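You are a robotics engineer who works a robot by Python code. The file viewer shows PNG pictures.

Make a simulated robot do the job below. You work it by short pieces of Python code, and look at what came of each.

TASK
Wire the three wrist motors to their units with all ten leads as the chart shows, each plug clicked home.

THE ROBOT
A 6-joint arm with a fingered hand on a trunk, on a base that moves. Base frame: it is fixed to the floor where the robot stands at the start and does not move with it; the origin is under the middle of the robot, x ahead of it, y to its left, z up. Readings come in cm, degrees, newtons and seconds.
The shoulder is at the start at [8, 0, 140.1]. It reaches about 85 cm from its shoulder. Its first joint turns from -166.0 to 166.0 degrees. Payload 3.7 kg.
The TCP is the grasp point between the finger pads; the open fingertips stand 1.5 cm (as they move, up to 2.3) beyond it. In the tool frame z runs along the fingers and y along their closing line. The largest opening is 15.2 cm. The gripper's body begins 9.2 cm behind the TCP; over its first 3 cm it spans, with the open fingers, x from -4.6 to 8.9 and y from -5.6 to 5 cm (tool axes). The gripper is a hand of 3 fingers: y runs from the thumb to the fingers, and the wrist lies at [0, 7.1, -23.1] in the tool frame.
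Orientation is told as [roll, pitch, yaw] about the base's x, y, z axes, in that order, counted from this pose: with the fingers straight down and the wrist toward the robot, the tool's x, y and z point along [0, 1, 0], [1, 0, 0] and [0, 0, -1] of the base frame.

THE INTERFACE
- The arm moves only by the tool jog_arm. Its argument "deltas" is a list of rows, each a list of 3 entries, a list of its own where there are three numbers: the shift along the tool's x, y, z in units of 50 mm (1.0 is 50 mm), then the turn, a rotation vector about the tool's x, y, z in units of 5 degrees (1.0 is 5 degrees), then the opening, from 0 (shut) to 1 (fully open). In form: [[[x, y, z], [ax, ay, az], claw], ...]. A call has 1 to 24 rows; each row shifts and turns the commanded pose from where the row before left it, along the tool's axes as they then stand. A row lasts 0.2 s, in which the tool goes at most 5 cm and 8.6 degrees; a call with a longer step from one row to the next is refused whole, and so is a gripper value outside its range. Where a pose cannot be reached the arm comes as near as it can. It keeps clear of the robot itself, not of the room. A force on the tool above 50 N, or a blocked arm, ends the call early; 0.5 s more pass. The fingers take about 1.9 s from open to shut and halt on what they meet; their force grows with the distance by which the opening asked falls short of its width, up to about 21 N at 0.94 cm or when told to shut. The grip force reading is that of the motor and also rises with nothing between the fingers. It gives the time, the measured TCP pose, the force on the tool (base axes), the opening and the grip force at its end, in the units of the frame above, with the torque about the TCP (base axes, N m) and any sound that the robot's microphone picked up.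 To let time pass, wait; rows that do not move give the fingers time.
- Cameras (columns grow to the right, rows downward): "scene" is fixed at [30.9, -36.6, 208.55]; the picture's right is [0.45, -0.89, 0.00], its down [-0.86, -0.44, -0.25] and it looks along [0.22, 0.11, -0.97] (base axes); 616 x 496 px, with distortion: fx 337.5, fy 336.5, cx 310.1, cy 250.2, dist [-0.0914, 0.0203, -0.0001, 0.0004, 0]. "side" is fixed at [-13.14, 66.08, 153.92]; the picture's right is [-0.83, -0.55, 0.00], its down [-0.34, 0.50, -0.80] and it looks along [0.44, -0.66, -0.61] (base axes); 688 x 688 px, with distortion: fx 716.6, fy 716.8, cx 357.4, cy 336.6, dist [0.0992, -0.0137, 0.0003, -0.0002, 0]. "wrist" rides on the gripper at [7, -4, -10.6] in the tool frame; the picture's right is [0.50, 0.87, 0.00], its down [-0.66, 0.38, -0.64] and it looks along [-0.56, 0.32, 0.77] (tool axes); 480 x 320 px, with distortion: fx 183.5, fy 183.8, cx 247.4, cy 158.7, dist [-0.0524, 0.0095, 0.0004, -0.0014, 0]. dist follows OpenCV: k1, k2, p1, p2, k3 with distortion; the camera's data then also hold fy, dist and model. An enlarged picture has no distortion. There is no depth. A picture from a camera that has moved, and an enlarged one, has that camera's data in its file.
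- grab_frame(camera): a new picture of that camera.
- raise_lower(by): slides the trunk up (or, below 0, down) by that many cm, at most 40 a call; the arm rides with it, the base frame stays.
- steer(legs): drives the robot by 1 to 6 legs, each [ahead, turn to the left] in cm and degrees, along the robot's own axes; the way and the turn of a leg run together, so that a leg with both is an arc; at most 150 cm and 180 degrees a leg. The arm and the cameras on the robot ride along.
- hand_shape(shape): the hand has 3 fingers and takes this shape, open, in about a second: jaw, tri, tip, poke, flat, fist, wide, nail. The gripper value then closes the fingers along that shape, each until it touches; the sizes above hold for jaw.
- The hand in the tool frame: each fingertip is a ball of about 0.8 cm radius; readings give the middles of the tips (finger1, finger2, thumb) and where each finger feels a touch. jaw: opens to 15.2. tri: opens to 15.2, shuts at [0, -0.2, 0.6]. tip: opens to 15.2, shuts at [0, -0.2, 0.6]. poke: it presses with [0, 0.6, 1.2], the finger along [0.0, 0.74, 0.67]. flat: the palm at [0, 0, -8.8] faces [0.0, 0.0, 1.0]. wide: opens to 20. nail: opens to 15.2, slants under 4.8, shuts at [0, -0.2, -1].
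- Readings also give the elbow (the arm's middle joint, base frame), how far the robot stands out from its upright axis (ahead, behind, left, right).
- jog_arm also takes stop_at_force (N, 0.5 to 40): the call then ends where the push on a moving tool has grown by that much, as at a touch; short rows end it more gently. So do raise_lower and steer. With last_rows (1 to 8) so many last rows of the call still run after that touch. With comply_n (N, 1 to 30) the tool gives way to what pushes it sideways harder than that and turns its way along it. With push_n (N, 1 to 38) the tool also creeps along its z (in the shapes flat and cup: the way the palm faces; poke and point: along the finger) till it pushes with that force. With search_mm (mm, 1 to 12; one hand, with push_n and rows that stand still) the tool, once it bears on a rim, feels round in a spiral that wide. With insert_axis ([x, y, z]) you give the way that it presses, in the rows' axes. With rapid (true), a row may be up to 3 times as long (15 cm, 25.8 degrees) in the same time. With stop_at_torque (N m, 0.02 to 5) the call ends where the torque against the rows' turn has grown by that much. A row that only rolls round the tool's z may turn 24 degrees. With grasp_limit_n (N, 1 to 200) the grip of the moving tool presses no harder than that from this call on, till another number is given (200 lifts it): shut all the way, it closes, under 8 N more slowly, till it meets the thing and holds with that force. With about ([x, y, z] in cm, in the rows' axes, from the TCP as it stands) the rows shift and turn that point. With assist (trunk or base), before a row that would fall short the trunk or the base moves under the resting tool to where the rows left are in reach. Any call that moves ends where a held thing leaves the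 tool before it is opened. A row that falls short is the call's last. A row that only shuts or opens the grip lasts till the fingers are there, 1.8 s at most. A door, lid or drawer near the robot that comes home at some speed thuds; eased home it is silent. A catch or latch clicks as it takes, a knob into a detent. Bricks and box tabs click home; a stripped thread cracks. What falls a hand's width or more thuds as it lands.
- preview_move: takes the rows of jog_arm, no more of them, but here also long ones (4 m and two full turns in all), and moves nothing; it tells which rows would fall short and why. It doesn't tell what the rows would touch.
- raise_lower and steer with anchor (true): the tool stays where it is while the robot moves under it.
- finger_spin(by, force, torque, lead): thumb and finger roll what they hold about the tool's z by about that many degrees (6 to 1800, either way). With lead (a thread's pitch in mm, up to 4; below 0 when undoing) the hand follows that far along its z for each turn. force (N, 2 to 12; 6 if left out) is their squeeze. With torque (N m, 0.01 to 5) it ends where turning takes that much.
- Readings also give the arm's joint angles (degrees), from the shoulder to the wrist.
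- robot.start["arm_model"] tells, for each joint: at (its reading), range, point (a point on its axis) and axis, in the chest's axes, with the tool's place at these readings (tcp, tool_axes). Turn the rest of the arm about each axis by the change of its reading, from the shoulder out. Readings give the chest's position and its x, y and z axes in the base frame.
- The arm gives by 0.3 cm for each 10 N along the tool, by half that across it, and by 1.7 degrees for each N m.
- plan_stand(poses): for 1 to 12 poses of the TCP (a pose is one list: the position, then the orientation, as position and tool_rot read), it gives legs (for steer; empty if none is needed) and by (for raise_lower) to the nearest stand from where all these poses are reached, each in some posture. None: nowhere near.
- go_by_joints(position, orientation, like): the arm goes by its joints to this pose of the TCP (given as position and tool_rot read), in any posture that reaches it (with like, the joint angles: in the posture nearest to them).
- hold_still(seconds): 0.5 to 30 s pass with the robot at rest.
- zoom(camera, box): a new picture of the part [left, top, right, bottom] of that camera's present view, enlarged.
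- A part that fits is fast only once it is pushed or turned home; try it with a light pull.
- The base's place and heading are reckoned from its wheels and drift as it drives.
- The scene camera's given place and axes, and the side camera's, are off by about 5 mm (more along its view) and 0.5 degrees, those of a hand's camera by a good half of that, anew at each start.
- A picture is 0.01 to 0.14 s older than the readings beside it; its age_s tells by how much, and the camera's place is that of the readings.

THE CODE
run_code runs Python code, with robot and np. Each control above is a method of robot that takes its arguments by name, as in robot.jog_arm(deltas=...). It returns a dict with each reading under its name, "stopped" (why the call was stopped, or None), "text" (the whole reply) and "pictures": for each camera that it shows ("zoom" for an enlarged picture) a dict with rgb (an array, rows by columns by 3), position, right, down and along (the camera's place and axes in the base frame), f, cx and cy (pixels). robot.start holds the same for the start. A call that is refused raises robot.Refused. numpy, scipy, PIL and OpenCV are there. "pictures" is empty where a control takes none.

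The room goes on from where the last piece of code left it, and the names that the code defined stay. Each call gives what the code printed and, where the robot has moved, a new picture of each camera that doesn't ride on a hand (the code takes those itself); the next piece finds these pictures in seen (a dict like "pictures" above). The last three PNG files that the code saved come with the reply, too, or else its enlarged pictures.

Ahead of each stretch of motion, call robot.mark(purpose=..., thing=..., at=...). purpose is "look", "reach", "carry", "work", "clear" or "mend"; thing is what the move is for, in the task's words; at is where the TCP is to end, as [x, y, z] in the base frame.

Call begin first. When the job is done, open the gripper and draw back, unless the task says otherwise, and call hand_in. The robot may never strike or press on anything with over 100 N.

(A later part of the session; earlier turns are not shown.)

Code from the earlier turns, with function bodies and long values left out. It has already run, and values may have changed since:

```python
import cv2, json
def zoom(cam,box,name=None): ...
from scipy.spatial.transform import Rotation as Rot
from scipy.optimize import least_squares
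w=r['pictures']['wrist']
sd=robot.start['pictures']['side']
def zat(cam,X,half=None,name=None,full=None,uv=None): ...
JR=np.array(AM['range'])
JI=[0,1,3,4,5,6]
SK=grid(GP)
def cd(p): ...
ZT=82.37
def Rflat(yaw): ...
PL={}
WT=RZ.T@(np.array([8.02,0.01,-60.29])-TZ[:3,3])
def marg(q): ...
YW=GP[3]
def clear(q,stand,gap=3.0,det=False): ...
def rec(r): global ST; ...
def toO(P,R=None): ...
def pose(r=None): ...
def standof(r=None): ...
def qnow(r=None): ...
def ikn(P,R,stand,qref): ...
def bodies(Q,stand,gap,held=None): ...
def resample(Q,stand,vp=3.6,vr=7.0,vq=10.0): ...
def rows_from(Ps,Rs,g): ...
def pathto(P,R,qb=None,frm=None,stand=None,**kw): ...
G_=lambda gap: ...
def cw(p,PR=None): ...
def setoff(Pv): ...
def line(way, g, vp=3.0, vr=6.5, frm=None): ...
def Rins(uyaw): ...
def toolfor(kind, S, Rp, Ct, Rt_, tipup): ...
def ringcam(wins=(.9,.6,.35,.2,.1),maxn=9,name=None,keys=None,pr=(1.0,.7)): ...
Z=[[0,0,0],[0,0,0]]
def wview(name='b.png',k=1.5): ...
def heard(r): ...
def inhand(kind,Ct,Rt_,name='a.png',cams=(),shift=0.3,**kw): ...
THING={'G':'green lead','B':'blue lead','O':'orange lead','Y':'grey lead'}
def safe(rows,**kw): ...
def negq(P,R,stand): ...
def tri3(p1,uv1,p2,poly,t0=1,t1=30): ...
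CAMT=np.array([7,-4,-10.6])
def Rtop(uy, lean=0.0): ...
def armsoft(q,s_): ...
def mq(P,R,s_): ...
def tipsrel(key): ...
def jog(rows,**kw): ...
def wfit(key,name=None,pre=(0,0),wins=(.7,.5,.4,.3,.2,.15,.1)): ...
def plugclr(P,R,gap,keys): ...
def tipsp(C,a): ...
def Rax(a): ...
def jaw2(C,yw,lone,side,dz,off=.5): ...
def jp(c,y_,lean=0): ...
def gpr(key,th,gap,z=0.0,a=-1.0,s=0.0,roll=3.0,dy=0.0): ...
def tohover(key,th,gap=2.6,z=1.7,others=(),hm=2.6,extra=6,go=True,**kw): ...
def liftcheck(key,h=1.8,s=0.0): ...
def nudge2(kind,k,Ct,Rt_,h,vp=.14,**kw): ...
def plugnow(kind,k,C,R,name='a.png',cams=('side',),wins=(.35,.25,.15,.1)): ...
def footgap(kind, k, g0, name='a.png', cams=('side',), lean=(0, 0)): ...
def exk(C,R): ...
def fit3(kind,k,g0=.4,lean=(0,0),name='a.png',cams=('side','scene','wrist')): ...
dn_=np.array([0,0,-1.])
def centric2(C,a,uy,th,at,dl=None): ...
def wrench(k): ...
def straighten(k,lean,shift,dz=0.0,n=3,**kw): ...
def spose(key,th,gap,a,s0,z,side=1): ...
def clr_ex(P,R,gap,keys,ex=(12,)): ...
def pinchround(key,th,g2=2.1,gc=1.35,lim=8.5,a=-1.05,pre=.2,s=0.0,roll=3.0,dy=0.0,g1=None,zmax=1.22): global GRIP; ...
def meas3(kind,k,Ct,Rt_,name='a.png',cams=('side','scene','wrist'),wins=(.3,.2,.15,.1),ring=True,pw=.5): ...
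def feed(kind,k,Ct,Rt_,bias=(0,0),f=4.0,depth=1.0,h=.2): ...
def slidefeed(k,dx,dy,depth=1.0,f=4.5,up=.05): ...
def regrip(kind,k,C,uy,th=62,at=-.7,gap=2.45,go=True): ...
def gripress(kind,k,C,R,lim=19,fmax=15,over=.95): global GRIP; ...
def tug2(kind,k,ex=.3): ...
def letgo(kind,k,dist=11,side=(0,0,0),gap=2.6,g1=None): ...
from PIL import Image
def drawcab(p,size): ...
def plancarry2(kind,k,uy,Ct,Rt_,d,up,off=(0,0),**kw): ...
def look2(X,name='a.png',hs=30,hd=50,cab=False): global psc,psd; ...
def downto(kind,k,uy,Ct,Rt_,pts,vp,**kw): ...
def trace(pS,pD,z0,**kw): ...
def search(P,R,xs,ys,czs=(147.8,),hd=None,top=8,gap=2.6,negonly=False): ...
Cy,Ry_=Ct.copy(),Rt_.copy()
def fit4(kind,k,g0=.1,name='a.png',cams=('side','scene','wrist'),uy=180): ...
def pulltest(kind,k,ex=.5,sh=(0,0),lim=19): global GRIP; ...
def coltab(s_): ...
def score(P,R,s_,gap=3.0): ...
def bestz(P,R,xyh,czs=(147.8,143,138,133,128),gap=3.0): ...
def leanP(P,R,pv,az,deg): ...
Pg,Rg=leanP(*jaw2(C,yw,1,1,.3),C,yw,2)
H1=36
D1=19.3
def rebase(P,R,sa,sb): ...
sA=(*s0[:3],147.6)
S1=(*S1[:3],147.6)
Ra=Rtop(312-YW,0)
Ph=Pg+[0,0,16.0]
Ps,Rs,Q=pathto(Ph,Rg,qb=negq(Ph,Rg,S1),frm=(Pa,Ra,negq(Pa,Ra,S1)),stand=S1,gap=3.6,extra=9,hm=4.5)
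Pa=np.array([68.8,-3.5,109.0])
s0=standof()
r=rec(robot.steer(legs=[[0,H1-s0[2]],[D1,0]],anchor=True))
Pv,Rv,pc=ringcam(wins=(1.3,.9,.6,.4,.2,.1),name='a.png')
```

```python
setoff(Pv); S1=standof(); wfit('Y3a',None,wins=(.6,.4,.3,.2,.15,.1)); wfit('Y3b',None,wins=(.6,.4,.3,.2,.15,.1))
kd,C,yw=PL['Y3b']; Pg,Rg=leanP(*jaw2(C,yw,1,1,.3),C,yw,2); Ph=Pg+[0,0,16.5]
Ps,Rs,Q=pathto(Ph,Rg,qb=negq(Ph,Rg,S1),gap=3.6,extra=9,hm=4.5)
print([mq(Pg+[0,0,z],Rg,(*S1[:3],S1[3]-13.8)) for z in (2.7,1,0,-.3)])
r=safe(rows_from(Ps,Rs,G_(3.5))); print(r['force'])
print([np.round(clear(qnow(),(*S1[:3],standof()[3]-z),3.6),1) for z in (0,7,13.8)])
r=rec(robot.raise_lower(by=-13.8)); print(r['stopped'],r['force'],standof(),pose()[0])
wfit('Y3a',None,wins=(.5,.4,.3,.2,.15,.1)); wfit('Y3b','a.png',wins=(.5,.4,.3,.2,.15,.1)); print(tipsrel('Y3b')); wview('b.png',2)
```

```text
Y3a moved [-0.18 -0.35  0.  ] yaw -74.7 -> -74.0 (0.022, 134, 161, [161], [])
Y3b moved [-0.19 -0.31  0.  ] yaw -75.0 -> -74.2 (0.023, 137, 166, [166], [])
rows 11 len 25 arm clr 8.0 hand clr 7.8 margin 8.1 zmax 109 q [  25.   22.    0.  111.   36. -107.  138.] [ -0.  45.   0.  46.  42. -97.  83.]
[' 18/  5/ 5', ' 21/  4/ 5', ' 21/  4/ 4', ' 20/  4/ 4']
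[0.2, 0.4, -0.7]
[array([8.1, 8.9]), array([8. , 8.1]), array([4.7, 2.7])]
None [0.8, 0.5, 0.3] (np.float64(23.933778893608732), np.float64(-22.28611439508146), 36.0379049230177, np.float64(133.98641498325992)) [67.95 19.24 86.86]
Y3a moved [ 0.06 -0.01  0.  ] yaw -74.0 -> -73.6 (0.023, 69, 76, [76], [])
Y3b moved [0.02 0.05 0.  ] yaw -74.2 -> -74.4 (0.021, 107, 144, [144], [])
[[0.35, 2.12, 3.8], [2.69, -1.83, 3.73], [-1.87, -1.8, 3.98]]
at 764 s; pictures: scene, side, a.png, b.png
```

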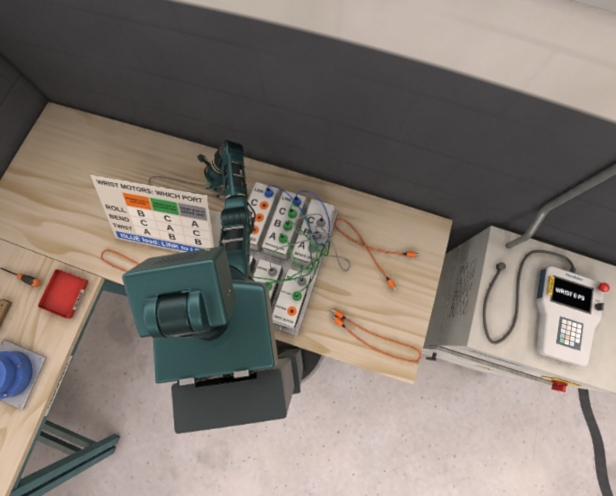

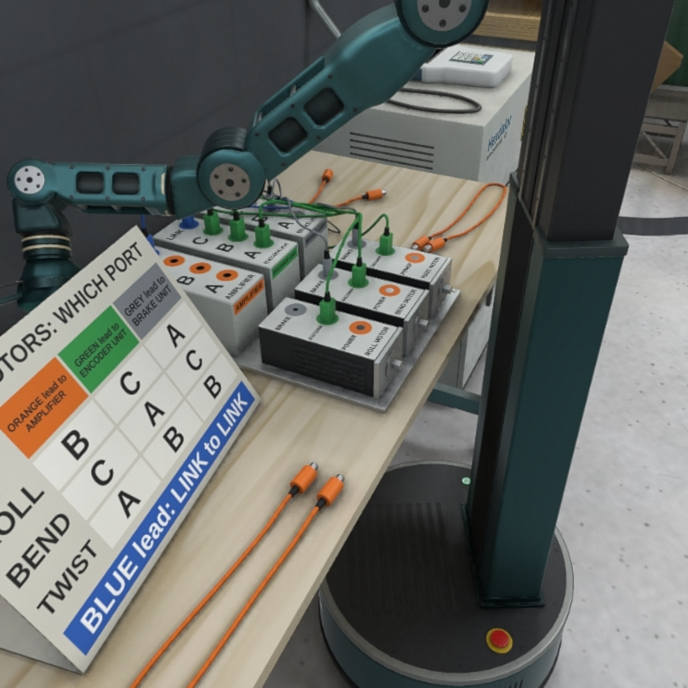

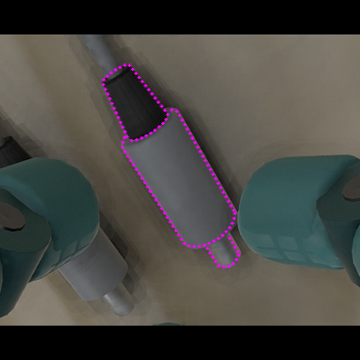

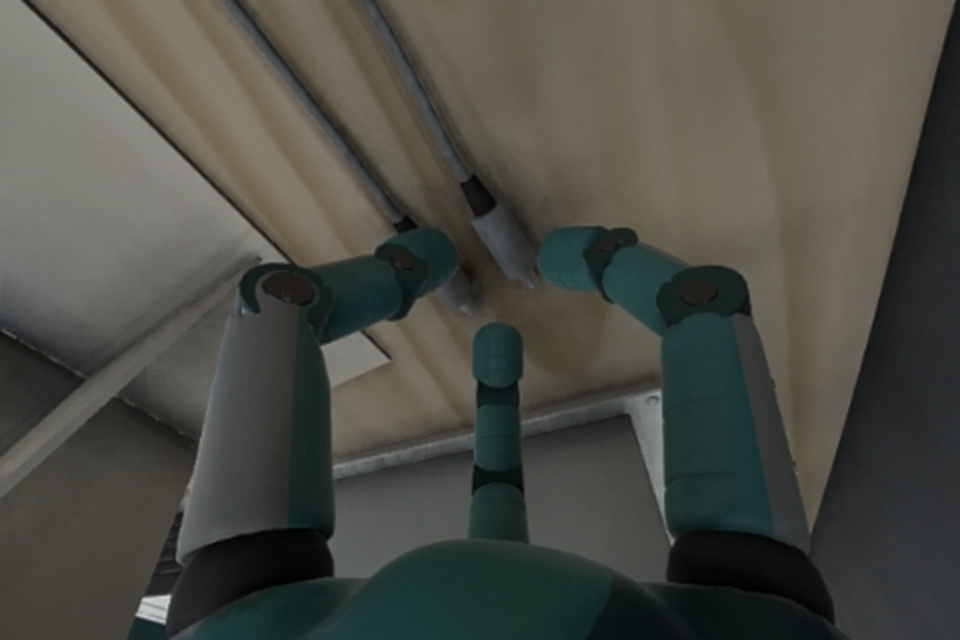

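```python
key='Y3b'; kd,C,yw=PL[key]; C_=C+Rflat(yw)[:,1]*.12
gp=lambda z:jaw2(C_,yw,1,1,z-.775)
print(plugclr(*gp(1.0),3.5,['Y3a','Y3b']),mq(*gp(.8),standof()))
r=jog(line([gp(1.5)],G_(3.5),vp=.8)); wfit(key,None,wins=(.3,.2,.15,.1)); print(tipsrel(key),r['force'])
kd,C,yw=PL[key]; C_=C+Rflat(yw)[:,1]*.08
r=jog(line([gp(.55)],G_(3.5),vp=.14),stop_at_force=2.0); print(tipsrel(key),r['force'],r.get('touch'))
```

```text
({'Y3a': (np.float64(0.1), 12), 'Y3b': (np.float64(0.36), 12)}, array([0.05, 1.85, 3.65, 0.05, 1.85, 3.65]))  16/  4/ 5
Y3b moved [-0.    0.14  0.  ] yaw -74.4 -> -74.3 (0.026, 95, 140, [140], [])
[[0.02, 2.16, 1.39], [2.38, -1.78, 1.46], [-2.19, -1.76, 1.49]] [0.7, -0.5, 1.2]
STOPPED: stopped in row 5: the force on the tool changed by as much as was aske
[[-0.08, 2.02, 0.79], [2.22, -1.92, 0.88], [-2.29, -1.9, 0.89]] [-0.4, 0.9, 0.0] [None, [-2.19, 1.2, 1.62], None]
at 766 s; pictures: scene, side, 2492_zoom.png
```

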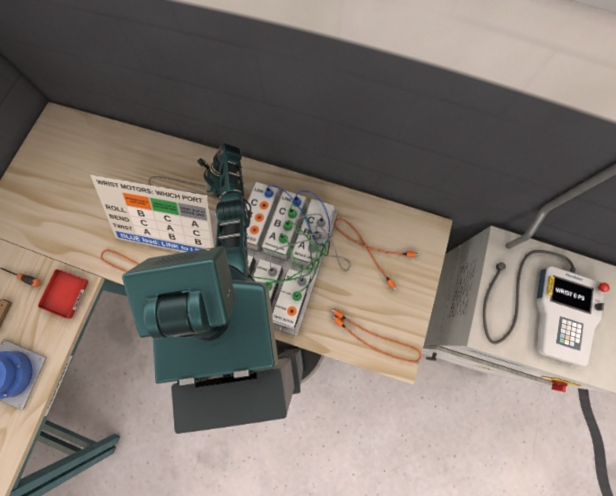

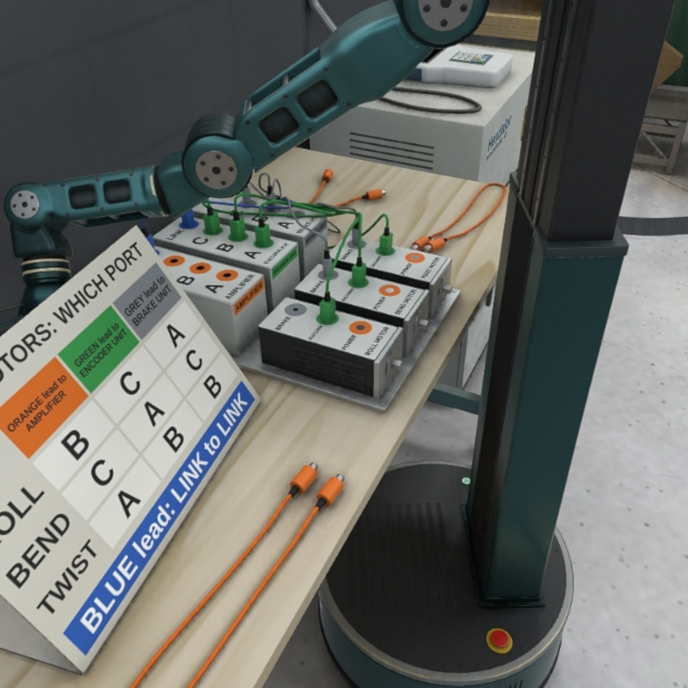

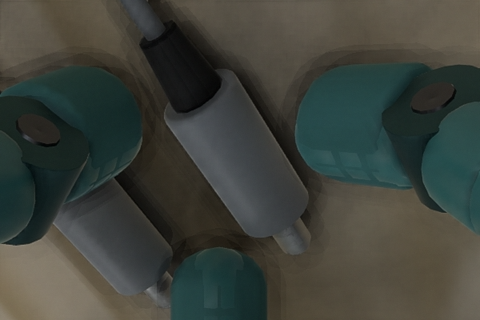

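```python
P_,R_=pose(); GRIP=G_(1.7)
r=jog(line([(P_+Rflat(yw)[:,1]*.1,R_)],G_(2.9),vp=1)+[Z+[0.0]]*4,grasp_limit_n=8); print(tipsrel(key),r.get('mean force'),r.get('touch'),r['finger_gap'],r['finger_force'])
P_,R_=pose(); Ct=R_.T@(PL[key][1]-P_); Rt_=R_.T@Rflat(yw)
robot.mark(purpose='carry',thing=THING['Y'],at=toO(np.array([50,-56,84.])).tolist())
r=jog(line([(P_+[0,0,2.4],R_)],0.0,vp=.6)); print(r['force'],r['finger_gap'],r['finger_force'],r.get('touch'))
Ct,Rt_=inhand('Y',Ct,Rt_,'a.png',wins=(.5,.4,.3,.2,.15,.1)); a=Rt_[:,0]; print(a,[np.round((np.array(t)-Ct)@np.array([a,np.cross([0,0,-1.],a),[0,0,-1.]]).T,2) for t in ST['fingertips']])
```

```text
[[-0.15, 1.69, 1.06], [0.92, -0.99, 1.34], [-1.54, -1.12, 1.29]] [-0.51, -0.2, 1.37] [[1.11, 0.67, 0.7], [-0.64, 0.84, 0.56], [0.51, -1.25, 0.71]] 2.37 8.4
[0.2, -0.2, 0.1] 2.17 7.5 [[1.05, 0.67, 0.72], [-0.53, 0.78, 0.75], [0.5, -1.14, 0.64]]
in hand [0.46 0.39 0.82] (0.011, 85, 105, [105], []) theta -52.6 side 85.1 roll -4.1 tips(a,s,u) [[-0.08, 1.27, 0.47], [0.84, -1.21, 0.39], [-1.34, -1.21, 0.52]]
[-0.45  0.89 -0.07] [array([-0.08,  1.3 ,  0.36]), array([ 0.84, -1.18,  0.54]), array([-1.34, -1.17,  0.52])]
at 770 s; pictures: scene, side, a.png
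```

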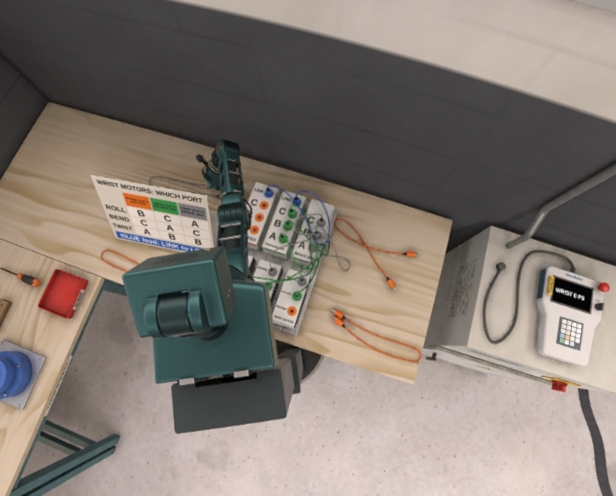

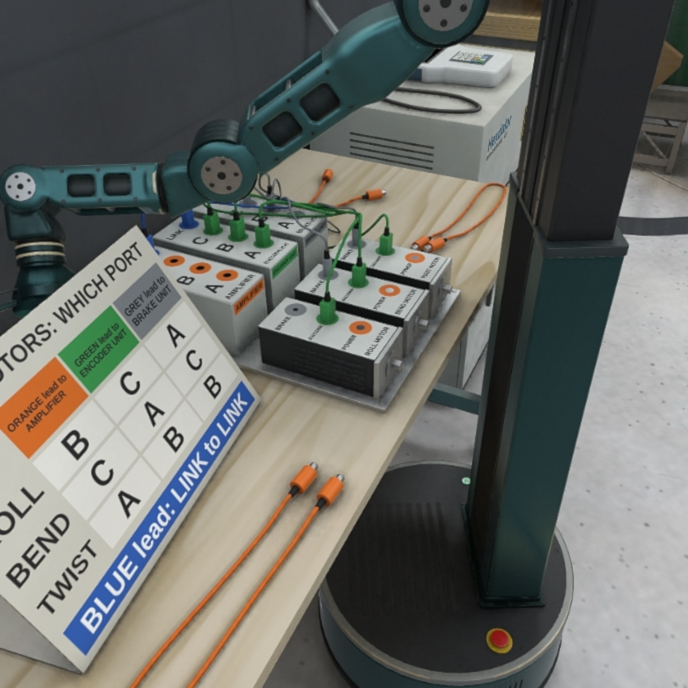

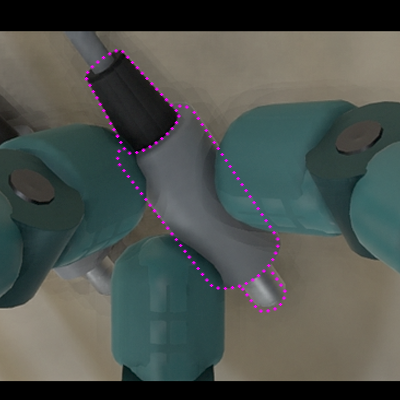

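```python
P_,R_=pose(); robot.mark(purpose='mend',thing=THING['Y'],at=toO(P_-[0,0,2.8]).tolist())
Cw=P_+R_@Ct; h=Cw[2]-ZT-.775; print(h)
s_=Rflat(yw)[:,1]; P1=P_-[0,0,h]; P2,R2_=leanP(P1-[0,0,.33],R_,Cw-[0,0,h],yw-90,3.0)
r=jog(line([(P1,R_)],0.0,vp=.6)+line([(P2,R2_)],G_(2.45),vp=.12,frm=(P1,R_))+[Z+[G_(2.45)]]*2,grasp_limit_n=8)
wfit(key,'a.png',wins=(.4,.3,.2,.15,.1)); print(tipsrel(key),r.get('mean force'),r.get('touch'),r['finger_gap'],r['finger_force'])
```

```text
2.3958680489460904
Y3b moved [ 0.38 -0.13  0.  ] yaw -74.3 -> -72.6 (0.019, 83, 127, [127], [])
[[-0.15, 1.48, 1.07], [1.43, -1.48, 0.89], [-1.95, -1.46, 0.89]] [0.75, 0.09, 6.4] [None, [-1.81, 0.5, 1.52], [-0.58, -2.19, 1.55]] 2.39 0.1
at 772 s; pictures: scene, side, a.png
```

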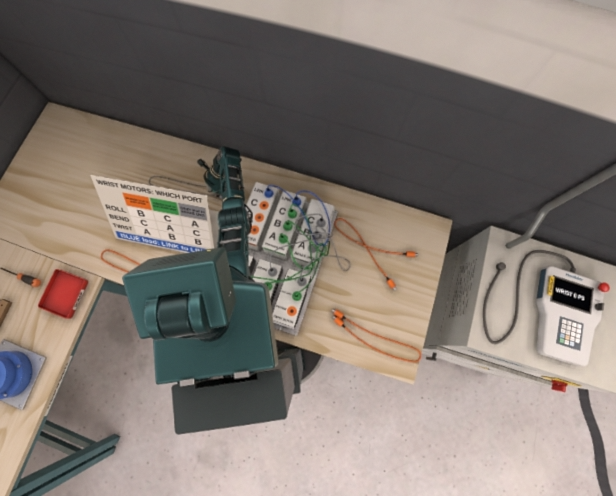

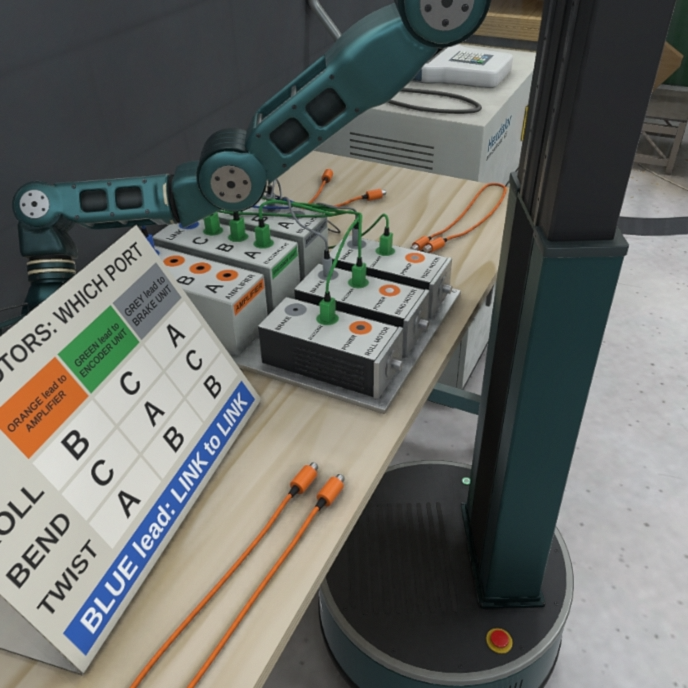

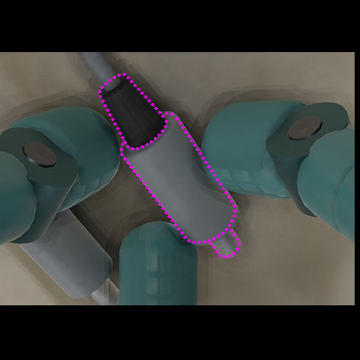

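```python
P_,R_=pose(); kd,C,yw=PL[key]; GRIP=G_(1.7)
r=jog(line([(P_+Rflat(yw)[:,0]*.15+[0,0,.03],R_)],0.0,vp=1)+[Z+[0.0]]*4,grasp_limit_n=8); print(tipsrel(key),r.get('mean force'),r.get('touch'),r['finger_gap'],r['finger_force'])
P_,R_=pose(); Ct=R_.T@(PL[key][1]-P_); Rt_=R_.T@Rflat(yw)
robot.mark(purpose='carry',thing=THING['Y'],at=toO(np.array([50,-56,84.])).tolist())
r=jog(line([(P_+[0,0,2.6],R_)],0.0,vp=.6)); print(r['force'],r['finger_gap'],r['finger_force'],r.get('touch'))
def jawcheck(Ct,Rt_,name='a.png'):
    Ct,Rt_=inhand('Y',Ct,Rt_,name,wins=(.4,.3,.2,.15,.1)); a=Rt_[:,0]; u=np.array([0,0,-1.])+a*a[2]; u/=np.linalg.norm(u); B=np.array([a,np.cross(u,a),u]).T
    print('tips',[np.round((np.array(t)-Ct)@B,2).tolist() for t in ST['fingertips']],'touch',[None if t is None else np.round((np.array(t)-Ct)@B,2).tolist() for t in ST.get('touch') or []]); return Ct,B
Ct,Rt_=jawcheck(Ct,Rt_)
```

```text
[[-0.11, 1.13, 0.87], [0.97, -1.56, 0.88], [-1.69, -1.64, 0.87]] [-0.7, 0.83, 3.63] [[1.09, 0.77, 0.6], [-0.68, 0.95, 0.48], [0.06, -1.52, 0.78]] 2.29 8.0
[-0.7, -0.4, -0.7] 2.26 7.4 [[1.12, 0.72, 0.65], [-0.71, 1.0, 0.6], [0.31, -1.33, 0.48]]
in hand [0.41 0.52 0.63] (0.011, 98, 114, [114], []) theta -25.8 side 85.4 roll -1.8 tips(a,s,u) [[-0.11, 1.24, -0.03], [0.97, -1.43, 0.25], [-1.82, -1.33, 0.27]]
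tips [[-0.11, 1.24, 0.02], [0.97, -1.44, 0.18], [-1.82, -1.34, 0.21]] touch [[-0.13, 0.73, -0.02], [0.92, -0.8, -0.0], [-1.61, -0.9, 0.2]]
at 774 s; pictures: scene, side, a.png
```

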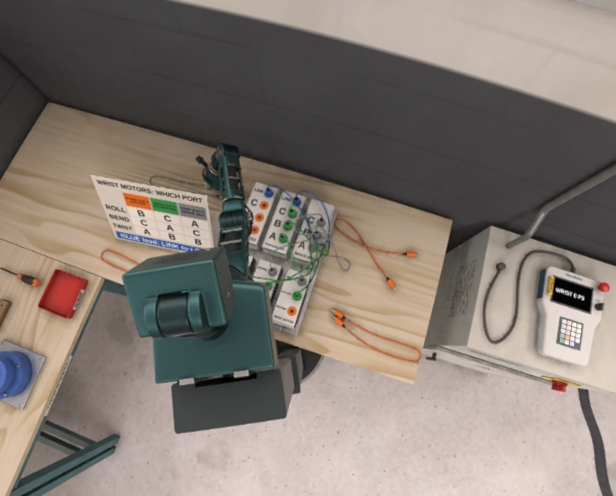

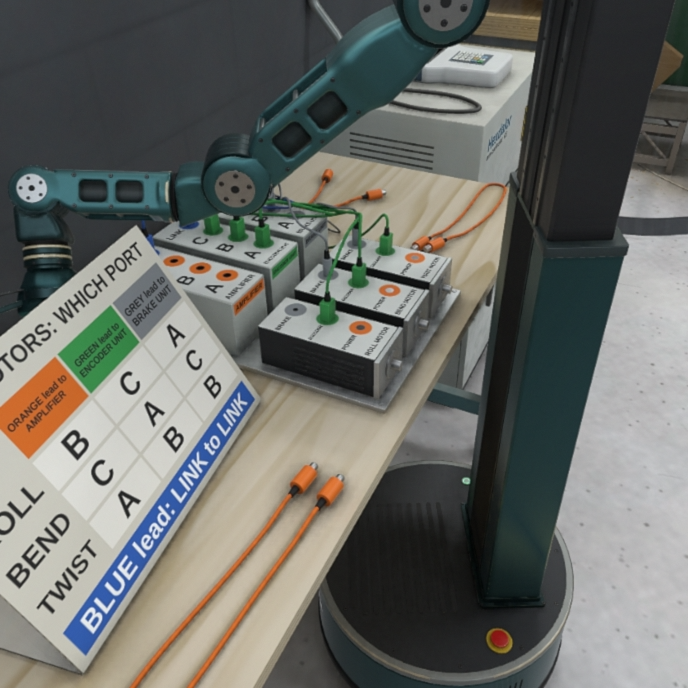

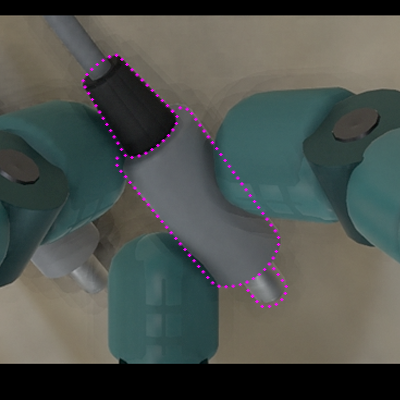

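```python
PL['L']=('Y',np.array([53,-56,ZT+.775]),-90)
PL['O2a']=('O',np.array([41.7,-43.5,ZT+1.03]),78); PL['O2b']=('O',np.array([44.2,-42.3,ZT+1.03]),87); PL['O1a']=('O',np.array([77.5,-57.5,ZT+1.03]),-65)
ins=lambda k_,uy:toolfor('Y',SK[k_],Rins(YW+uy),Cy,Ry_,0)
items={'lay':jaw2(PL['L'][1],-90,1,1,.3),'pin':gpr('L',48,2.1,0),'rb215':ins('roll_brake',215),'rb235':ins('roll_brake',235),'brkA255':ins('brkA',255),'brkA200':ins('brkA',200),
 'renc':centric2(SK['roll_enc']+[0,0,1.65],dn_,270,88,-.8),'renc30':centric2(SK['roll_enc']+[0,0,1.65],dn_,30,88,-.8),'renc150':centric2(SK['roll_enc']+[0,0,1.65],dn_,150,88,-.8),
 'O1b':gpr('O1b',48,3.3,0),'O2b':gpr('O2b',48,3.3,0),'tw180':ins('twist_pow',180),'tw255':ins('twist_pow',255),'bp180':ins('bend_pow',180),'rp190':ins('roll_pow',190),'ampC':ins('ampC',185),'ampA':ins('ampA',195)}
print(' '*14,' '.join('%8s'%n for n in items)); s1=standof()
for h in (36,10):
    for d in (-19,-24,-29,-35):
        xyh=(s1[0]+d*np.cos(np.radians(36)),s1[1]+d*np.sin(np.radians(36)),h)
        print(h,'%3d'%d,'(%2.0f,%3.0f)'%(xyh[0],xyh[1]),' '.join(('%4.0f/%3.0f'%b if b[0]>-99 else '    --  ') for b in [bestz(P,R,xyh) for P,R in items.values()]))
```

```text
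lay      pin    rb215    rb235  brkA255  brkA200     renc   renc30  renc150      O1b      O2b    tw180    tw255    bp180    rp190     ampC     ampA
36 -19 ( 9,-33)     --     32/148   20/138   10/133   31/148   35/148    0/148     --       --      9/128     --    -64/148   23/148    0/148    5/148   37/148   36/148
36 -24 ( 5,-36)     --     33/143   42/148   33/143   31/148   35/148     --       --       --      1/128     --    -43/148   28/148   12/148   12/148   34/138   36/148
36 -29 ( 0,-39)     --     34/138   47/143   38/148   32/148   35/148     --      6/148    3/148     --       --     -1/133   28/148   18/148   18/148   31/133   36/148
36 -35 (-4,-43)     --     33/133   47/148   38/148   25/143   35/148     --      8/143    9/143     --      1/133   23/138   30/148   23/148   25/148     --     36/138
10 -19 ( 9,-33)     --     33/148   31/143   21/138   27/148   35/148    8/148     --       --     11/128    1/143    1/143    6/138     --      2/148   37/143   36/148
10 -24 ( 5,-36)    3/138   34/143   47/148   38/148   26/148   35/148    5/148    3/148     --      2/128    7/143    1/133    7/133    6/148    9/148   37/138   36/143
10 -29 ( 0,-39)     --     34/133   47/143   38/148   27/148   35/148    3/148   11/148    5/148     --       --      9/138   13/138   13/148   16/148   31/128   36/143
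10 -35 (-4,-43)     --     33/128   47/148   38/148   32/148   35/148    2/148    5/138    0/138     --       --     29/148   25/148   19/148   23/148     --     36/138
at 774 s; pictures: none, as the robot has not moved
```

```python
def heldpose(C,yw): 
    R=Rflat(yw)@Rt_.T; return np.r_[C[:2],ZT+.775]-R@Ct,R
for d in (-16,-19,-22):
    xyh=(s1[0]+d*np.cos(np.radians(36)),s1[1]+d*np.sin(np.radians(36)),36)
    for C_ in ((50,-50),(50,-56),(55,-52)):
        o=[]
        for yw in (-60,-80,-100,-120):
            b=bestz(*heldpose(np.array(C_,float),yw),xyh,czs=(140,137,134,131,128,125)); PL['L']=('Y',np.r_[C_,ZT+.775],yw); b2=bestz(*gpr('L',48,2.1,0),xyh)
            o.append('%4d: %3.0f/%3.0f pin %3.0f/%3.0f'%(yw,*b,*b2))
        print(d,C_,' | '.join(o))
```

```text
-16 (50, -50)  -60: -99/140 pin  37/148 |  -80: -99/140 pin  19/148 | -100: -99/140 pin  10/148 | -120:   1/140 pin   5/138
-16 (50, -56)  -60: -99/140 pin  41/148 |  -80:   2/140 pin  39/148 | -100:   3/140 pin  27/148 | -120:   5/140 pin  17/138
-16 (55, -52)  -60:   2/137 pin  38/148 |  -80: -99/140 pin  23/148 | -100:   6/140 pin  15/148 | -120:  11/140 pin   8/138
-19 (50, -50)  -60: -99/140 pin  39/148 |  -80: -99/140 pin  19/138 | -100: -99/140 pin  10/148 | -120:   4/140 pin   5/138
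-19 (50, -56)  -60: -99/140 pin  44/148 |  -80: -99/140 pin  41/148 | -100:   6/140 pin  27/143 | -120:   8/140 pin  18/133
-19 (55, -52)  -60: -99/140 pin  41/148 |  -80: -99/140 pin  25/148 | -100:   3/137 pin  15/143 | -120:  15/140 pin   7/133
-22 (50, -50)  -60: -99/140 pin  40/148 |  -80: -99/140 pin  19/138 | -100:   1/140 pin  10/143 | -120:   7/140 pin   9/148
-22 (50, -56)  -60: -99/140 pin  48/148 |  -80: -99/140 pin  42/148 | -100:   0/140 pin  28/143 | -120:  11/140 pin  15/133
-22 (55, -52)  -60: -99/140 pin  43/148 |  -80: -99/140 pin  26/148 | -100:   8/137 pin  15/143 | -120:  11/140 pin   9/128
at 774 s; pictures: none, as the robot has not moved
```

```python
def heldpose(C,yw,roll=0.0,z=0.0):
    R=Rflat(yw)@Rot.from_rotvec([np.radians(roll),0,0]).as_matrix()@Rt_.T; return np.r_[C[:2],ZT+.775+z]-R@Ct,R
P,R=heldpose(np.array([50,-56.]),-90,15); print(R[:,2],P+R@WT)
for d in (-19,-23):
    xyh=(s1[0]+d*np.cos(np.radians(36)),s1[1]+d*np.sin(np.radians(36)),36)
    for C_ in ((50,-56),(55,-55)):
        for roll in (0,15):
            o=[]
            for yw in (-60,-80,-100,-120):
                b=bestz(*heldpose(np.array(C_,float),yw,roll),xyh,czs=(147.8,144,140,137,134,131)); o.append('%4d: %3.0f/%3.0f'%(yw,*b))
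            print(d,C_,roll,' | '.join(o))
```

```text
[ 0.26  0.03 -0.97] [ 46.34 -62.89 106.46]
-19 (50, -56) 0  -60: -99/148 |  -80: -99/148 | -100:   6/140 | -120:   8/140
-19 (50, -56) 15  -60:   4/140 |  -80:   3/144 | -100:  13/144 | -120:  23/148
-19 (55, -55) 0  -60: -99/148 |  -80: -99/148 | -100: -99/148 | -120:  10/137
-19 (55, -55) 15  -60: -99/148 |  -80:   4/140 | -100:  10/140 | -120:  26/144
-23 (50, -56) 0  -60: -99/148 |  -80:   2/137 | -100:   0/137 | -120:  12/140
-23 (50, -56) 15  -60:   2/140 |  -80:   3/140 | -100:  16/144 | -120:  22/144
-23 (55, -55) 0  -60: -99/148 |  -80: -99/148 | -100: -99/148 | -120:   8/137
-23 (55, -55) 15  -60:   3/134 |  -80:   6/137 | -100:  15/140 | -120:  21/144
at 774 s; pictures: none, as the robot has not moved
```

```python
sT=(*s1[:3],147.5); P_,R_=pose(); P0_=P_+[0,0,147.5-s1[3]]
def wp(x,y,z,roll,yw=-74): 
    R=Rflat(yw)@Rot.from_rotvec([np.radians(roll),0,0]).as_matrix()@Rt_.T; return np.array([x,y,z],float),R
W=[(P0_,R_),wp(68,19,110,14),wp(67,18,124,42),wp(66,17.5,140,66),wp(66,17,156,88,-72),wp(68,12,170,104,-72),wp(74,-2,177,110,-80),wp(78,-20,178,110,-98),wp(75,-38,178,110,-116)]
for P,R in W:
    q=negq(P,R,sT); print(P.round(),None if q is None else (q.round(),round(marg(q)),np.round(clear(q,sT,2.3),1)),(P+R@CAMT).round(),(P+R@WT).round())
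```

```text
[ 68.  20. 100.] (array([ -2.,  43.,   0.,  50.,  39., -95.,  84.]), 20, array([9.3, 8.3])) [ 69.  27. 110.] [ 72.  14. 123.]
[ 68.  19. 110.] (array([  -2.,   36.,    0.,   86.,   39., -107.,   98.]), 8, array([13.9,  9.3])) [ 68.  26. 122.] [ 68.  11. 133.]
[ 67.  18. 124.] None [ 62.  23. 135.] [ 56.   8. 143.]
[ 66.  18. 140.] None [ 57.  21. 149.] [ 49.   5. 152.]
[ 66.  17. 156.] None [ 54.  20. 161.] [ 47.   3. 160.]
[ 68.  12. 170.] None [ 55.  14. 172.] [ 48.  -2. 167.]
[ 74.  -2. 177.] None [ 61.   2. 178.] [ 53. -13. 172.]
[ 78. -20. 178.] (array([  51.,   86.,    0.,  122.,   48., -110.,   77.]), 5, array([22.4, 11. ])) [ 67. -12. 179.] [ 55. -24. 173.]
[ 75. -38. 178.] (array([  75.,   84.,    0.,  119.,   52., -105.,   75.]), 10, array([30.5, 16.1])) [ 67. -27. 179.] [ 52. -35. 173.]
at 774 s; pictures: none, as the robot has not moved
```

```python
def solveq(X,qp,stand,wa=8.0,ax=None):
    def rs(z):
        q=qp.copy(); q[JI]=z; P,R,_,_,_=bodies(q[None],stand,2.3,None); a=R[0]@Rt_[:,0]; m=np.minimum(q-JR[:,0],JR[:,1]-q)[JI]
        return np.r_[(P[0]-X)*3,(q-qp)[JI]/25,wa*a[2],np.maximum(12-m,0),([] if ax is None else 4*(a-ax))]
    q=qp.copy(); q[JI]=least_squares(rs,qp[JI],x_scale=10).x; return q
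qs=[ikn(P0_,R_,sT,qnow())]
for X in [(68,19.5,110),(67.5,19,123),(67,18.5,138),(67,18,154),(69,13,168),(75,-1,176),(78,-20,177),(74,-38,177)]:
    q=solveq(np.array(X,float),qs[-1],sT); qs.append(q); P,R,_,_,_=bodies(q[None],sT,2.3,None); P,R=P[0],R[0]
    print(P.round(),q.round(),np.round(clear(q,sT,2.3),1),'z',R[:,2].round(2),'a',(R@Rt_[:,0]).round(2),'wrist',(P+R@WT).round())
```

```text
[ 68.  20. 110.] [   3.   55.    0.   44.   50. -103.  107.] [3.8 6.6] z [-0.26  0.01 -0.97] a [ 0.09 -1.    0.  ] wrist [ 78.  13. 131.]
[ 68.  19. 123.] [  11.   65.    0.   34.   72. -103.  137.] [-1.4  1.4] z [-0.68  0.2  -0.71] a [-0.24 -0.97  0.  ] wrist [ 84.   8. 137.]
[ 67.  19. 138.] [  14.   73.    0.   34.   91. -103.  160.] [-3.2 -0.3] z [-0.85  0.32 -0.42] a [-0.31 -0.95 -0.01] wrist [ 86.   5. 145.]
[ 67.  18. 154.] [  15.   96.    0.   14.   94. -103.  160.] [-2.9 -0. ] z [-0.83  0.34 -0.43] a [-0.3  -0.95 -0.09] wrist [ 86.   4. 161.]
[ 69.  13. 168.] [ 23. 112.   0.  14.  94. -99. 160.] [1.6 2.6] z [-0.62  0.55 -0.55] a [-0.44 -0.85 -0.29] wrist [ 82.  -5. 176.]
[ 75.  -1. 176.] [ 43. 112.   0.  14. 114. -91. 161.] [ 3.3 -0.1] z [-0.47  0.84 -0.27] a [-0.64 -0.57 -0.51] wrist [ 83. -24. 176.]
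[ 78. -20. 177.] [ 66. 112.   0.  14. 116. -89. 161.] [12.9  3.5] z [-0.09  0.97 -0.23] a [-0.81 -0.24 -0.53] wrist [ 77. -44. 176.]
[ 74. -38. 177.] [ 88. 112.   0.  14. 115. -88. 161.] [28.5 15.2] z [ 0.3   0.93 -0.23] a [-0.84  0.1  -0.53] wrist [ 63. -60. 176.]
at 774 s; pictures: none, as the robot has not moved
```

```python
def wp2(x,y,z,pitch,spin,az=226):
    R=Rot.from_rotvec([0,0,np.radians(spin)]).as_matrix()@R_; return leanP(np.array([x,y,z],float),R,np.array([x,y,z],float),az,pitch)
for z in (110,125,140,155,168,177):
    for spin in (0,-35,-70):
        o=[]
        for pitch in (0,20,40,60,80,100,120,140):
            P,R=wp2(68,18,z,pitch,spin); q=negq(P,R,sT); o.append(' -- ' if q is None else '%3.0f '%marg(q))
        print(z,spin,' '.join(o))
```

```text
110 0   2   10   25   40   50   55   13   -- 
110 -35  17   30   37   41   53   27   --   -- 
110 -70  13   17   28   41   13   --   --   -- 
125 0  --   --    6   21   24   38   47   30 
125 -35  --    9   22   19   27   44   21   10 
125 -70   5   10   15   18   28    7   --   -- 
140 0  --   --   --    8   12   18   32   40 
140 -35  --   --    7   11   11   21   36   17 
140 -70  --   --    7    8   10   23    2   -- 
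155 0  --   --   --   --   15   12   20   35 
155 -35  --   --   --   13   10   12   24   27 
155 -70  --   --    1    6    7   12   26   -- 
168 0  --   --   --   --   10   20   21   32 
168 -35  --   --    0   10   23   17   22   37 
168 -70  --   --    2    5    8   15   23    5 
177 0  --   --   --    1   11   26   28   35 
177 -35  --   --    7   12   25   27   28   40 
177 -70  --   --    6    6    8   14   27   16
at 774 s; pictures: none, as the robot has not moved
```

```python
Wl=[(P0_,R_),wp2(68,19.5,110,22,0,220),wp2(68,19,125,60,0,218),wp2(68,18.5,140,94,0,216),wp2(68,18,155,112,0,216),wp2(69,16,168,114,0,216)]
qs=[negq(P,R,sT) for P,R in Wl]
P,R=wp2(72,12,177,110,0,216); q=negq(P,R,sT); qs.append(q)
for dq,dz in ((20,0),(42,0),(62,0)): q2=q.copy(); q2[0]+=dq; q2[1]+=1.0; qs.append(q2)
QL=resample(np.array(qs),sT,vp=3.2,vr=7,vq=9); PsL,RsL,X,rad,loc=bodies(QL,sT,2.3,None)
for q,P,R in list(zip(QL,PsL,RsL))[::3]: print(P.round(),q.round(),round(marg(q)),np.round(clear(q,sT,2.3),1),round(armsoft(q,sT),1),'a',(R@Rt_[:,0]).round(2),'cam',(P+R@CAMT).round())
print(len(QL),PsL[-1])
```

```text
[ 68.  20. 100.] [ -2.  43.   0.  50.  39. -95.  84.] 20 [9.3 8.3] 15.7 a [ 0.34 -0.94  0.04] cam [ 69.  27. 110.]
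[ 68.  20. 104.] [  -1.   36.    0.   72.   40. -100.   88.] 15 [12.   8.7] 14.7 a [ 0.34 -0.94 -0.02] cam [ 68.  26. 116.]
[ 68.  19. 111.] [  -1.   28.    0.   99.   41. -102.   89.] 13 [15.5  9.1] 11.7 a [ 0.35 -0.93 -0.11] cam [ 65.  24. 124.]
[ 68.  19. 120.] [ -0.  22.   0. 119.  40. -97.  84.] 18 [16.4 12.8] 9.5 a [ 0.39 -0.9  -0.21] cam [ 62.  21. 131.]
[ 68.  19. 128.] [ -0.  18.   0. 131.  40. -87.  76.] 16 [15.4 15.1] 8.5 a [ 0.46 -0.85 -0.27] cam [ 59.  18. 138.]
[ 68.  19. 137.] [ -1.  17.   0. 136.  40. -74.  65.] 11 [15.2 15.5] 8.3 a [ 0.53 -0.8  -0.28] cam [ 56.  17. 143.]
[ 68.  18. 147.] [ -1.  23.   0. 137.  41. -67.  59.] 10 [16.8 15.1] 9.8 a [ 0.58 -0.76 -0.28] cam [ 55.  16. 149.]
[ 68.  18. 156.] [  0.  36.   0. 136.  41. -70.  61.] 11 [16.5 14.9] 14.2 a [ 0.62 -0.73 -0.27] cam [ 55.  15. 157.]
[ 69.  16. 166.] [  3.  53.   0. 134.  42. -79.  69.] 13 [19.1 14.4] 20.5 a [ 0.63 -0.73 -0.27] cam [ 56.  14. 166.]
[ 70.  14. 175.] [  9.  72.   0. 123.  48. -87.  79.] 24 [22.1 13.1] 29.9 a [ 0.64 -0.72 -0.28] cam [ 58.  11. 176.]
[ 75.   7. 178.] [ 21.  78.   0. 119.  52. -89.  82.] 26 [20. 10.] 32.7 a [ 0.53 -0.8  -0.27] cam [ 62.   6. 180.]
[ 78.  -2. 178.] [ 31.  78.   0. 119.  52. -88.  81.] 27 [19.8  7.9] 32.2 a [ 0.37 -0.89 -0.27] cam [ 65.  -1. 179.]
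[ 80. -11. 178.] [ 42.  77.   0. 120.  51. -88.  81.] 27 [20.9  7.5] 31.9 a [ 0.19 -0.94 -0.27] cam [ 68.  -7. 179.]
[ 81. -21. 178.] [ 53.  77.   0. 120.  51. -88.  81.] 27 [23.   8.6] 32.2 a [ 0.01 -0.96 -0.27] cam [ 69. -15. 179.]
[ 79. -30. 178.] [ 64.  78.   0. 120.  51. -88.  81.] 27 [26.3 11. ] 33.5 a [-0.17 -0.95 -0.27] cam [ 69. -22. 179.]
[ 76. -39. 178.] [ 74.  78.   0. 120.  51. -88.  81.] 27 [30.6 15.2] 35.6 a [-0.34 -0.9  -0.27] cam [ 67. -29. 179.]
47 [ 75.58 -40.07 177.86]
at 774 s; pictures: none, as the robot has not moved
```

```python
r=rec(robot.raise_lower(by=13.5)); print(r['stopped'],r['force'],r['finger_force'],standof(),pose()[0])
Ct,Rt_=jawcheck(Ct,Rt_,None); sT=standof(); P_,R1_=pose()
qs=[ikn(P_,R1_,sT,qnow())]+[negq(P,R,sT) for P,R in Wl[1:4]]
QL=resample(np.array(qs),sT,vp=3.0,vr=6.5,vq=9); PsL,RsL,X,rad,loc=bodies(QL,sT,2.3,None); PsL[0],RsL[0]=P_,R1_
r=safe(rows_from(PsL,RsL,0.0)); print(r['force'],r['finger_force'],pose()[0],qnow()); Ct,Rt_=jawcheck(Ct,Rt_,None)
p=zat('scene',np.array([62,30,95.]),half=90); Image.fromarray(cv2.resize(p['rgb'],(924,744),interpolation=cv2.INTER_CUBIC)).save('a.png'); wview('b.png',1.5)
```

```text
None [-0.6, 0.4, 0.1] 8.6 (np.float64(23.913778893608733), np.float64(-22.26611439508146), 36.0379049230177, np.float64(147.41641498325993)) [68.01 19.64 99.65]
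in hand [0.4  0.53 0.61] (0.012, 98, 112, [112], []) theta -22.7 side 85.3 roll -2.0 tips(a,s,u) [[-0.17, 1.22, 0.2], [0.99, -1.46, 0.15], [-1.84, -1.34, 0.13]]
tips [[-0.17, 1.23, 0.15], [0.99, -1.45, 0.21], [-1.84, -1.33, 0.19]] touch [[-0.16, 0.71, -0.03], [0.92, -0.76, 0.04], [-1.62, -0.75, 0.11]]
[-0.3, 0.2, -0.4] 8.2 [ 68.    18.57 140.06] [ -1.2  18.7   0.  136.2  39.2 -71.1  62.7]
in hand [0.45 0.51 0.57] (0.013, 92, 113, [113], []) theta -14.3 side 85.5 roll -1.3 tips(a,s,u) [[-0.15, 1.19, 0.17], [1.02, -1.49, 0.09], [-1.81, -1.37, 0.04]]
tips [[-0.15, 1.2, 0.1], [1.02, -1.48, 0.18], [-1.81, -1.37, 0.12]] touch [[-0.15, 0.63, -0.01], [1.09, -0.84, -0.15], [-1.54, -0.8, -0.02]]
at 782 s; pictures: scene, side, a.png, b.png
```

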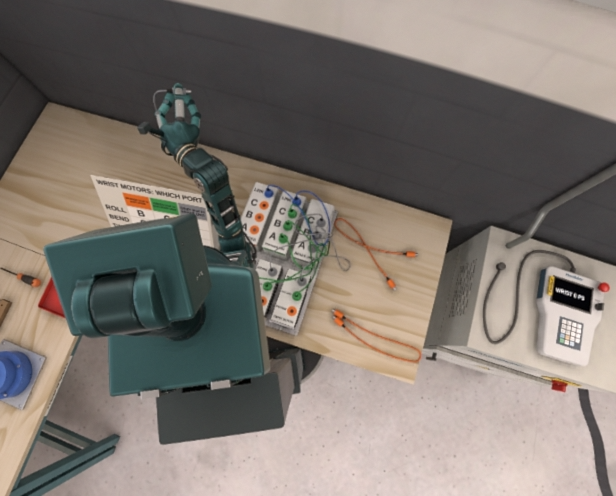

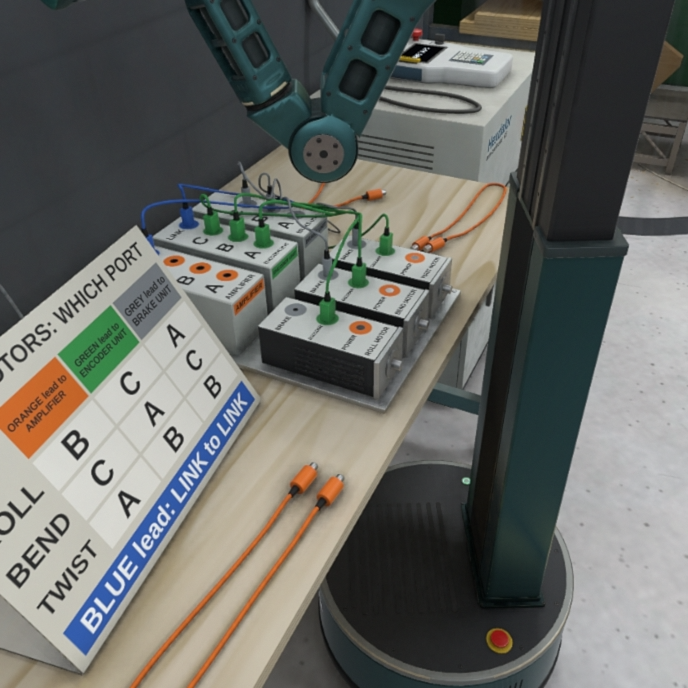

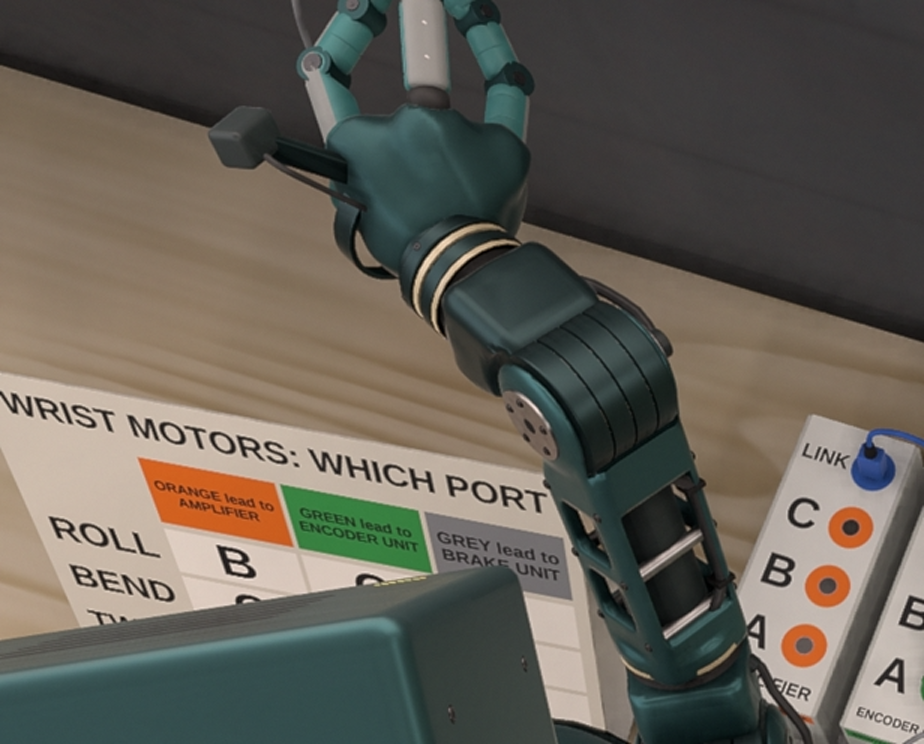

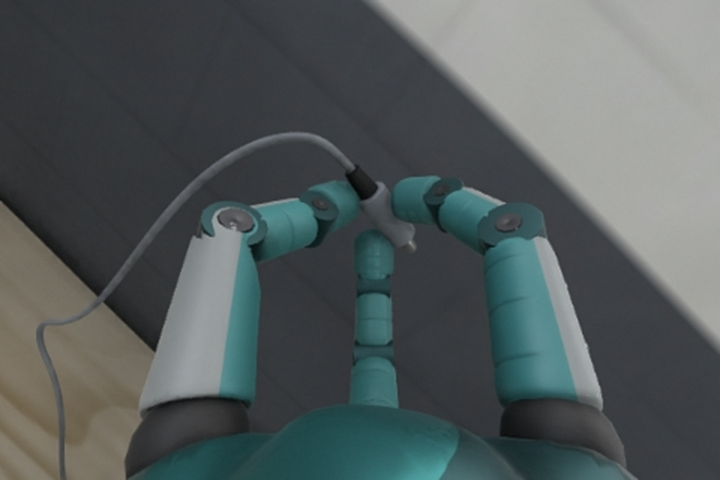

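```python
p=zoom('side',[0,100,300,400]); Image.fromarray((255*(cv2.resize(p['rgb'],(700,700),interpolation=cv2.INTER_CUBIC)/255.)**.7).astype(np.uint8)).save('a.png')
p=zoom('wrist',[0,170,225,320]); Image.fromarray((255*(cv2.resize(p['rgb'],(900,600),interpolation=cv2.INTER_CUBIC)/255.)**.7).astype(np.uint8)).save('b.png')
pw=cw(w); psd=cd(sd)
for uv in ((68,200),(28,218),(35,250),(42,300),(42,319)): print(uv,tri3(pw,uv,psd,[(0,285),(25,345)],1,70))
```

```text
(68, 200) (array([ 68.98,  34.33, 111.75]), np.float64(107.6))
(28, 218) (array([ 64.51,  34.07, 110.75]), np.float64(72.9))
(35, 250) (array([ 64.3 ,  30.72, 107.09]), np.float64(29.3))
(42, 300) (array([64.71, 26.51, 94.58]), np.float64(6.2))
(42, 319) (array([63.86, 23.98, 93.49]), np.float64(29.1))
at 782 s; pictures: a.png, b.png
```

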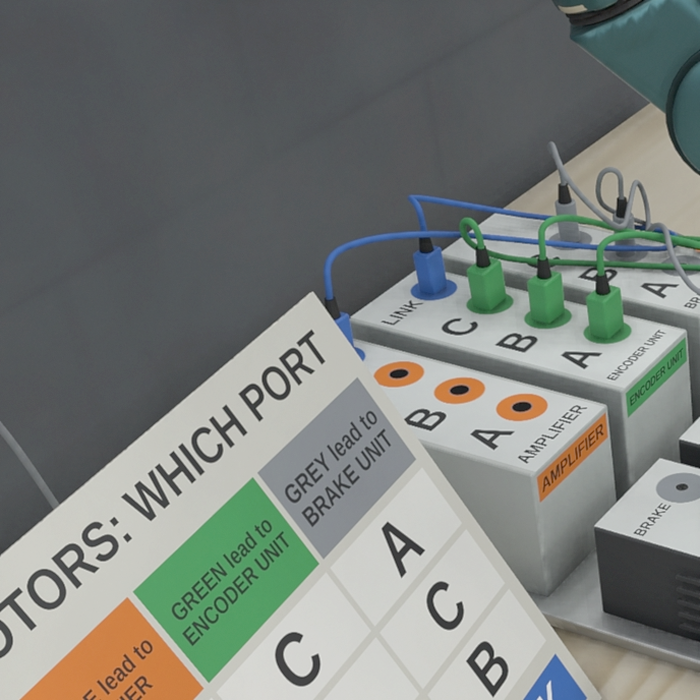

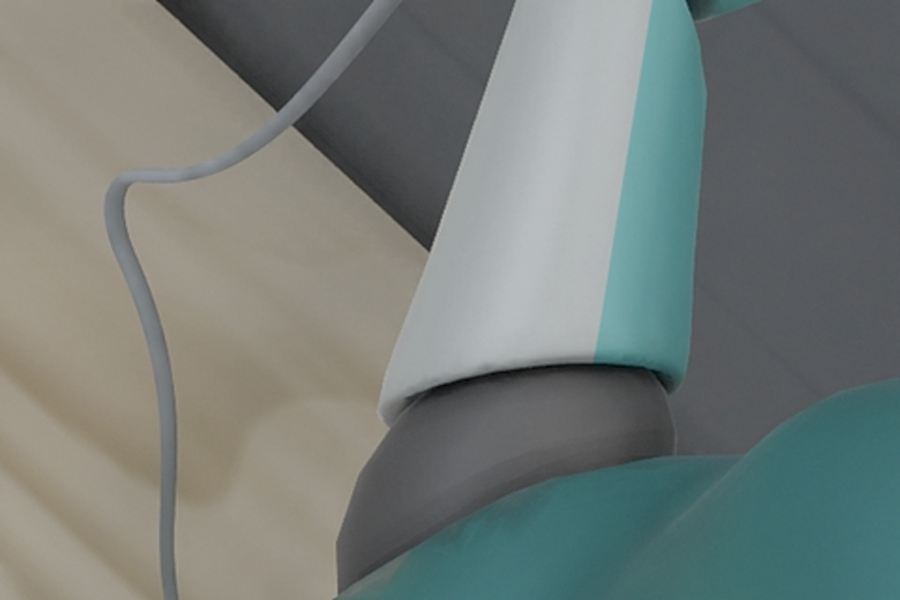

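```python
sT=standof(); P_,R1_=pose()
Wm=[wp2(68,18,155,112,0,216),wp2(69,16.5,167,114,0,216),wp2(70.5,13,176,111,0,215)]
qs=[ikn(P_,R1_,sT,qnow())]+[negq(P,R,sT) for P,R in Wm]
QL=resample(np.array(qs),sT,vp=2.4,vr=6.5,vq=9); PsL,RsL,X,rad,loc=bodies(QL,sT,2.3,None); PsL[0],RsL[0]=P_,R1_
r=safe(rows_from(PsL,RsL,0.0)); print(r['force'],r['finger_force'],pose()[0],qnow(),heard(r)); Ct,Rt_=jawcheck(Ct,Rt_,None)
p=zoom('side',[0,0,300,300]); Image.fromarray((255*(cv2.resize(p['rgb'],(700,700),interpolation=cv2.INTER_CUBIC)/255.)**.7).astype(np.uint8)).save('a.png'); wview('b.png',1.5)
```

```text
[-0.3, -0.2, -0.6] 8.1 [ 70.24  12.78 175.85] [ 10.4  74.4   0.  123.9  47.4 -90.1  80. ] []
in hand [-0.16  0.95  1.51] (0.029, 87, 108, [108], []) theta -51.6 side 77.7 roll -10.5 tips(a,s,u) [[-0.53, 1.43, 1.34], [0.45, -1.21, 0.79], [-2.32, -1.05, 1.31]]
tips [[-0.53, 1.6, 1.14], [0.45, -1.1, 0.95], [-2.32, -0.86, 1.44]] touch [[-0.54, 1.04, 1.07], [0.48, -0.53, 0.67], [-2.03, -0.26, 1.18]]
at 787 s; pictures: scene, side, a.png, b.png
```

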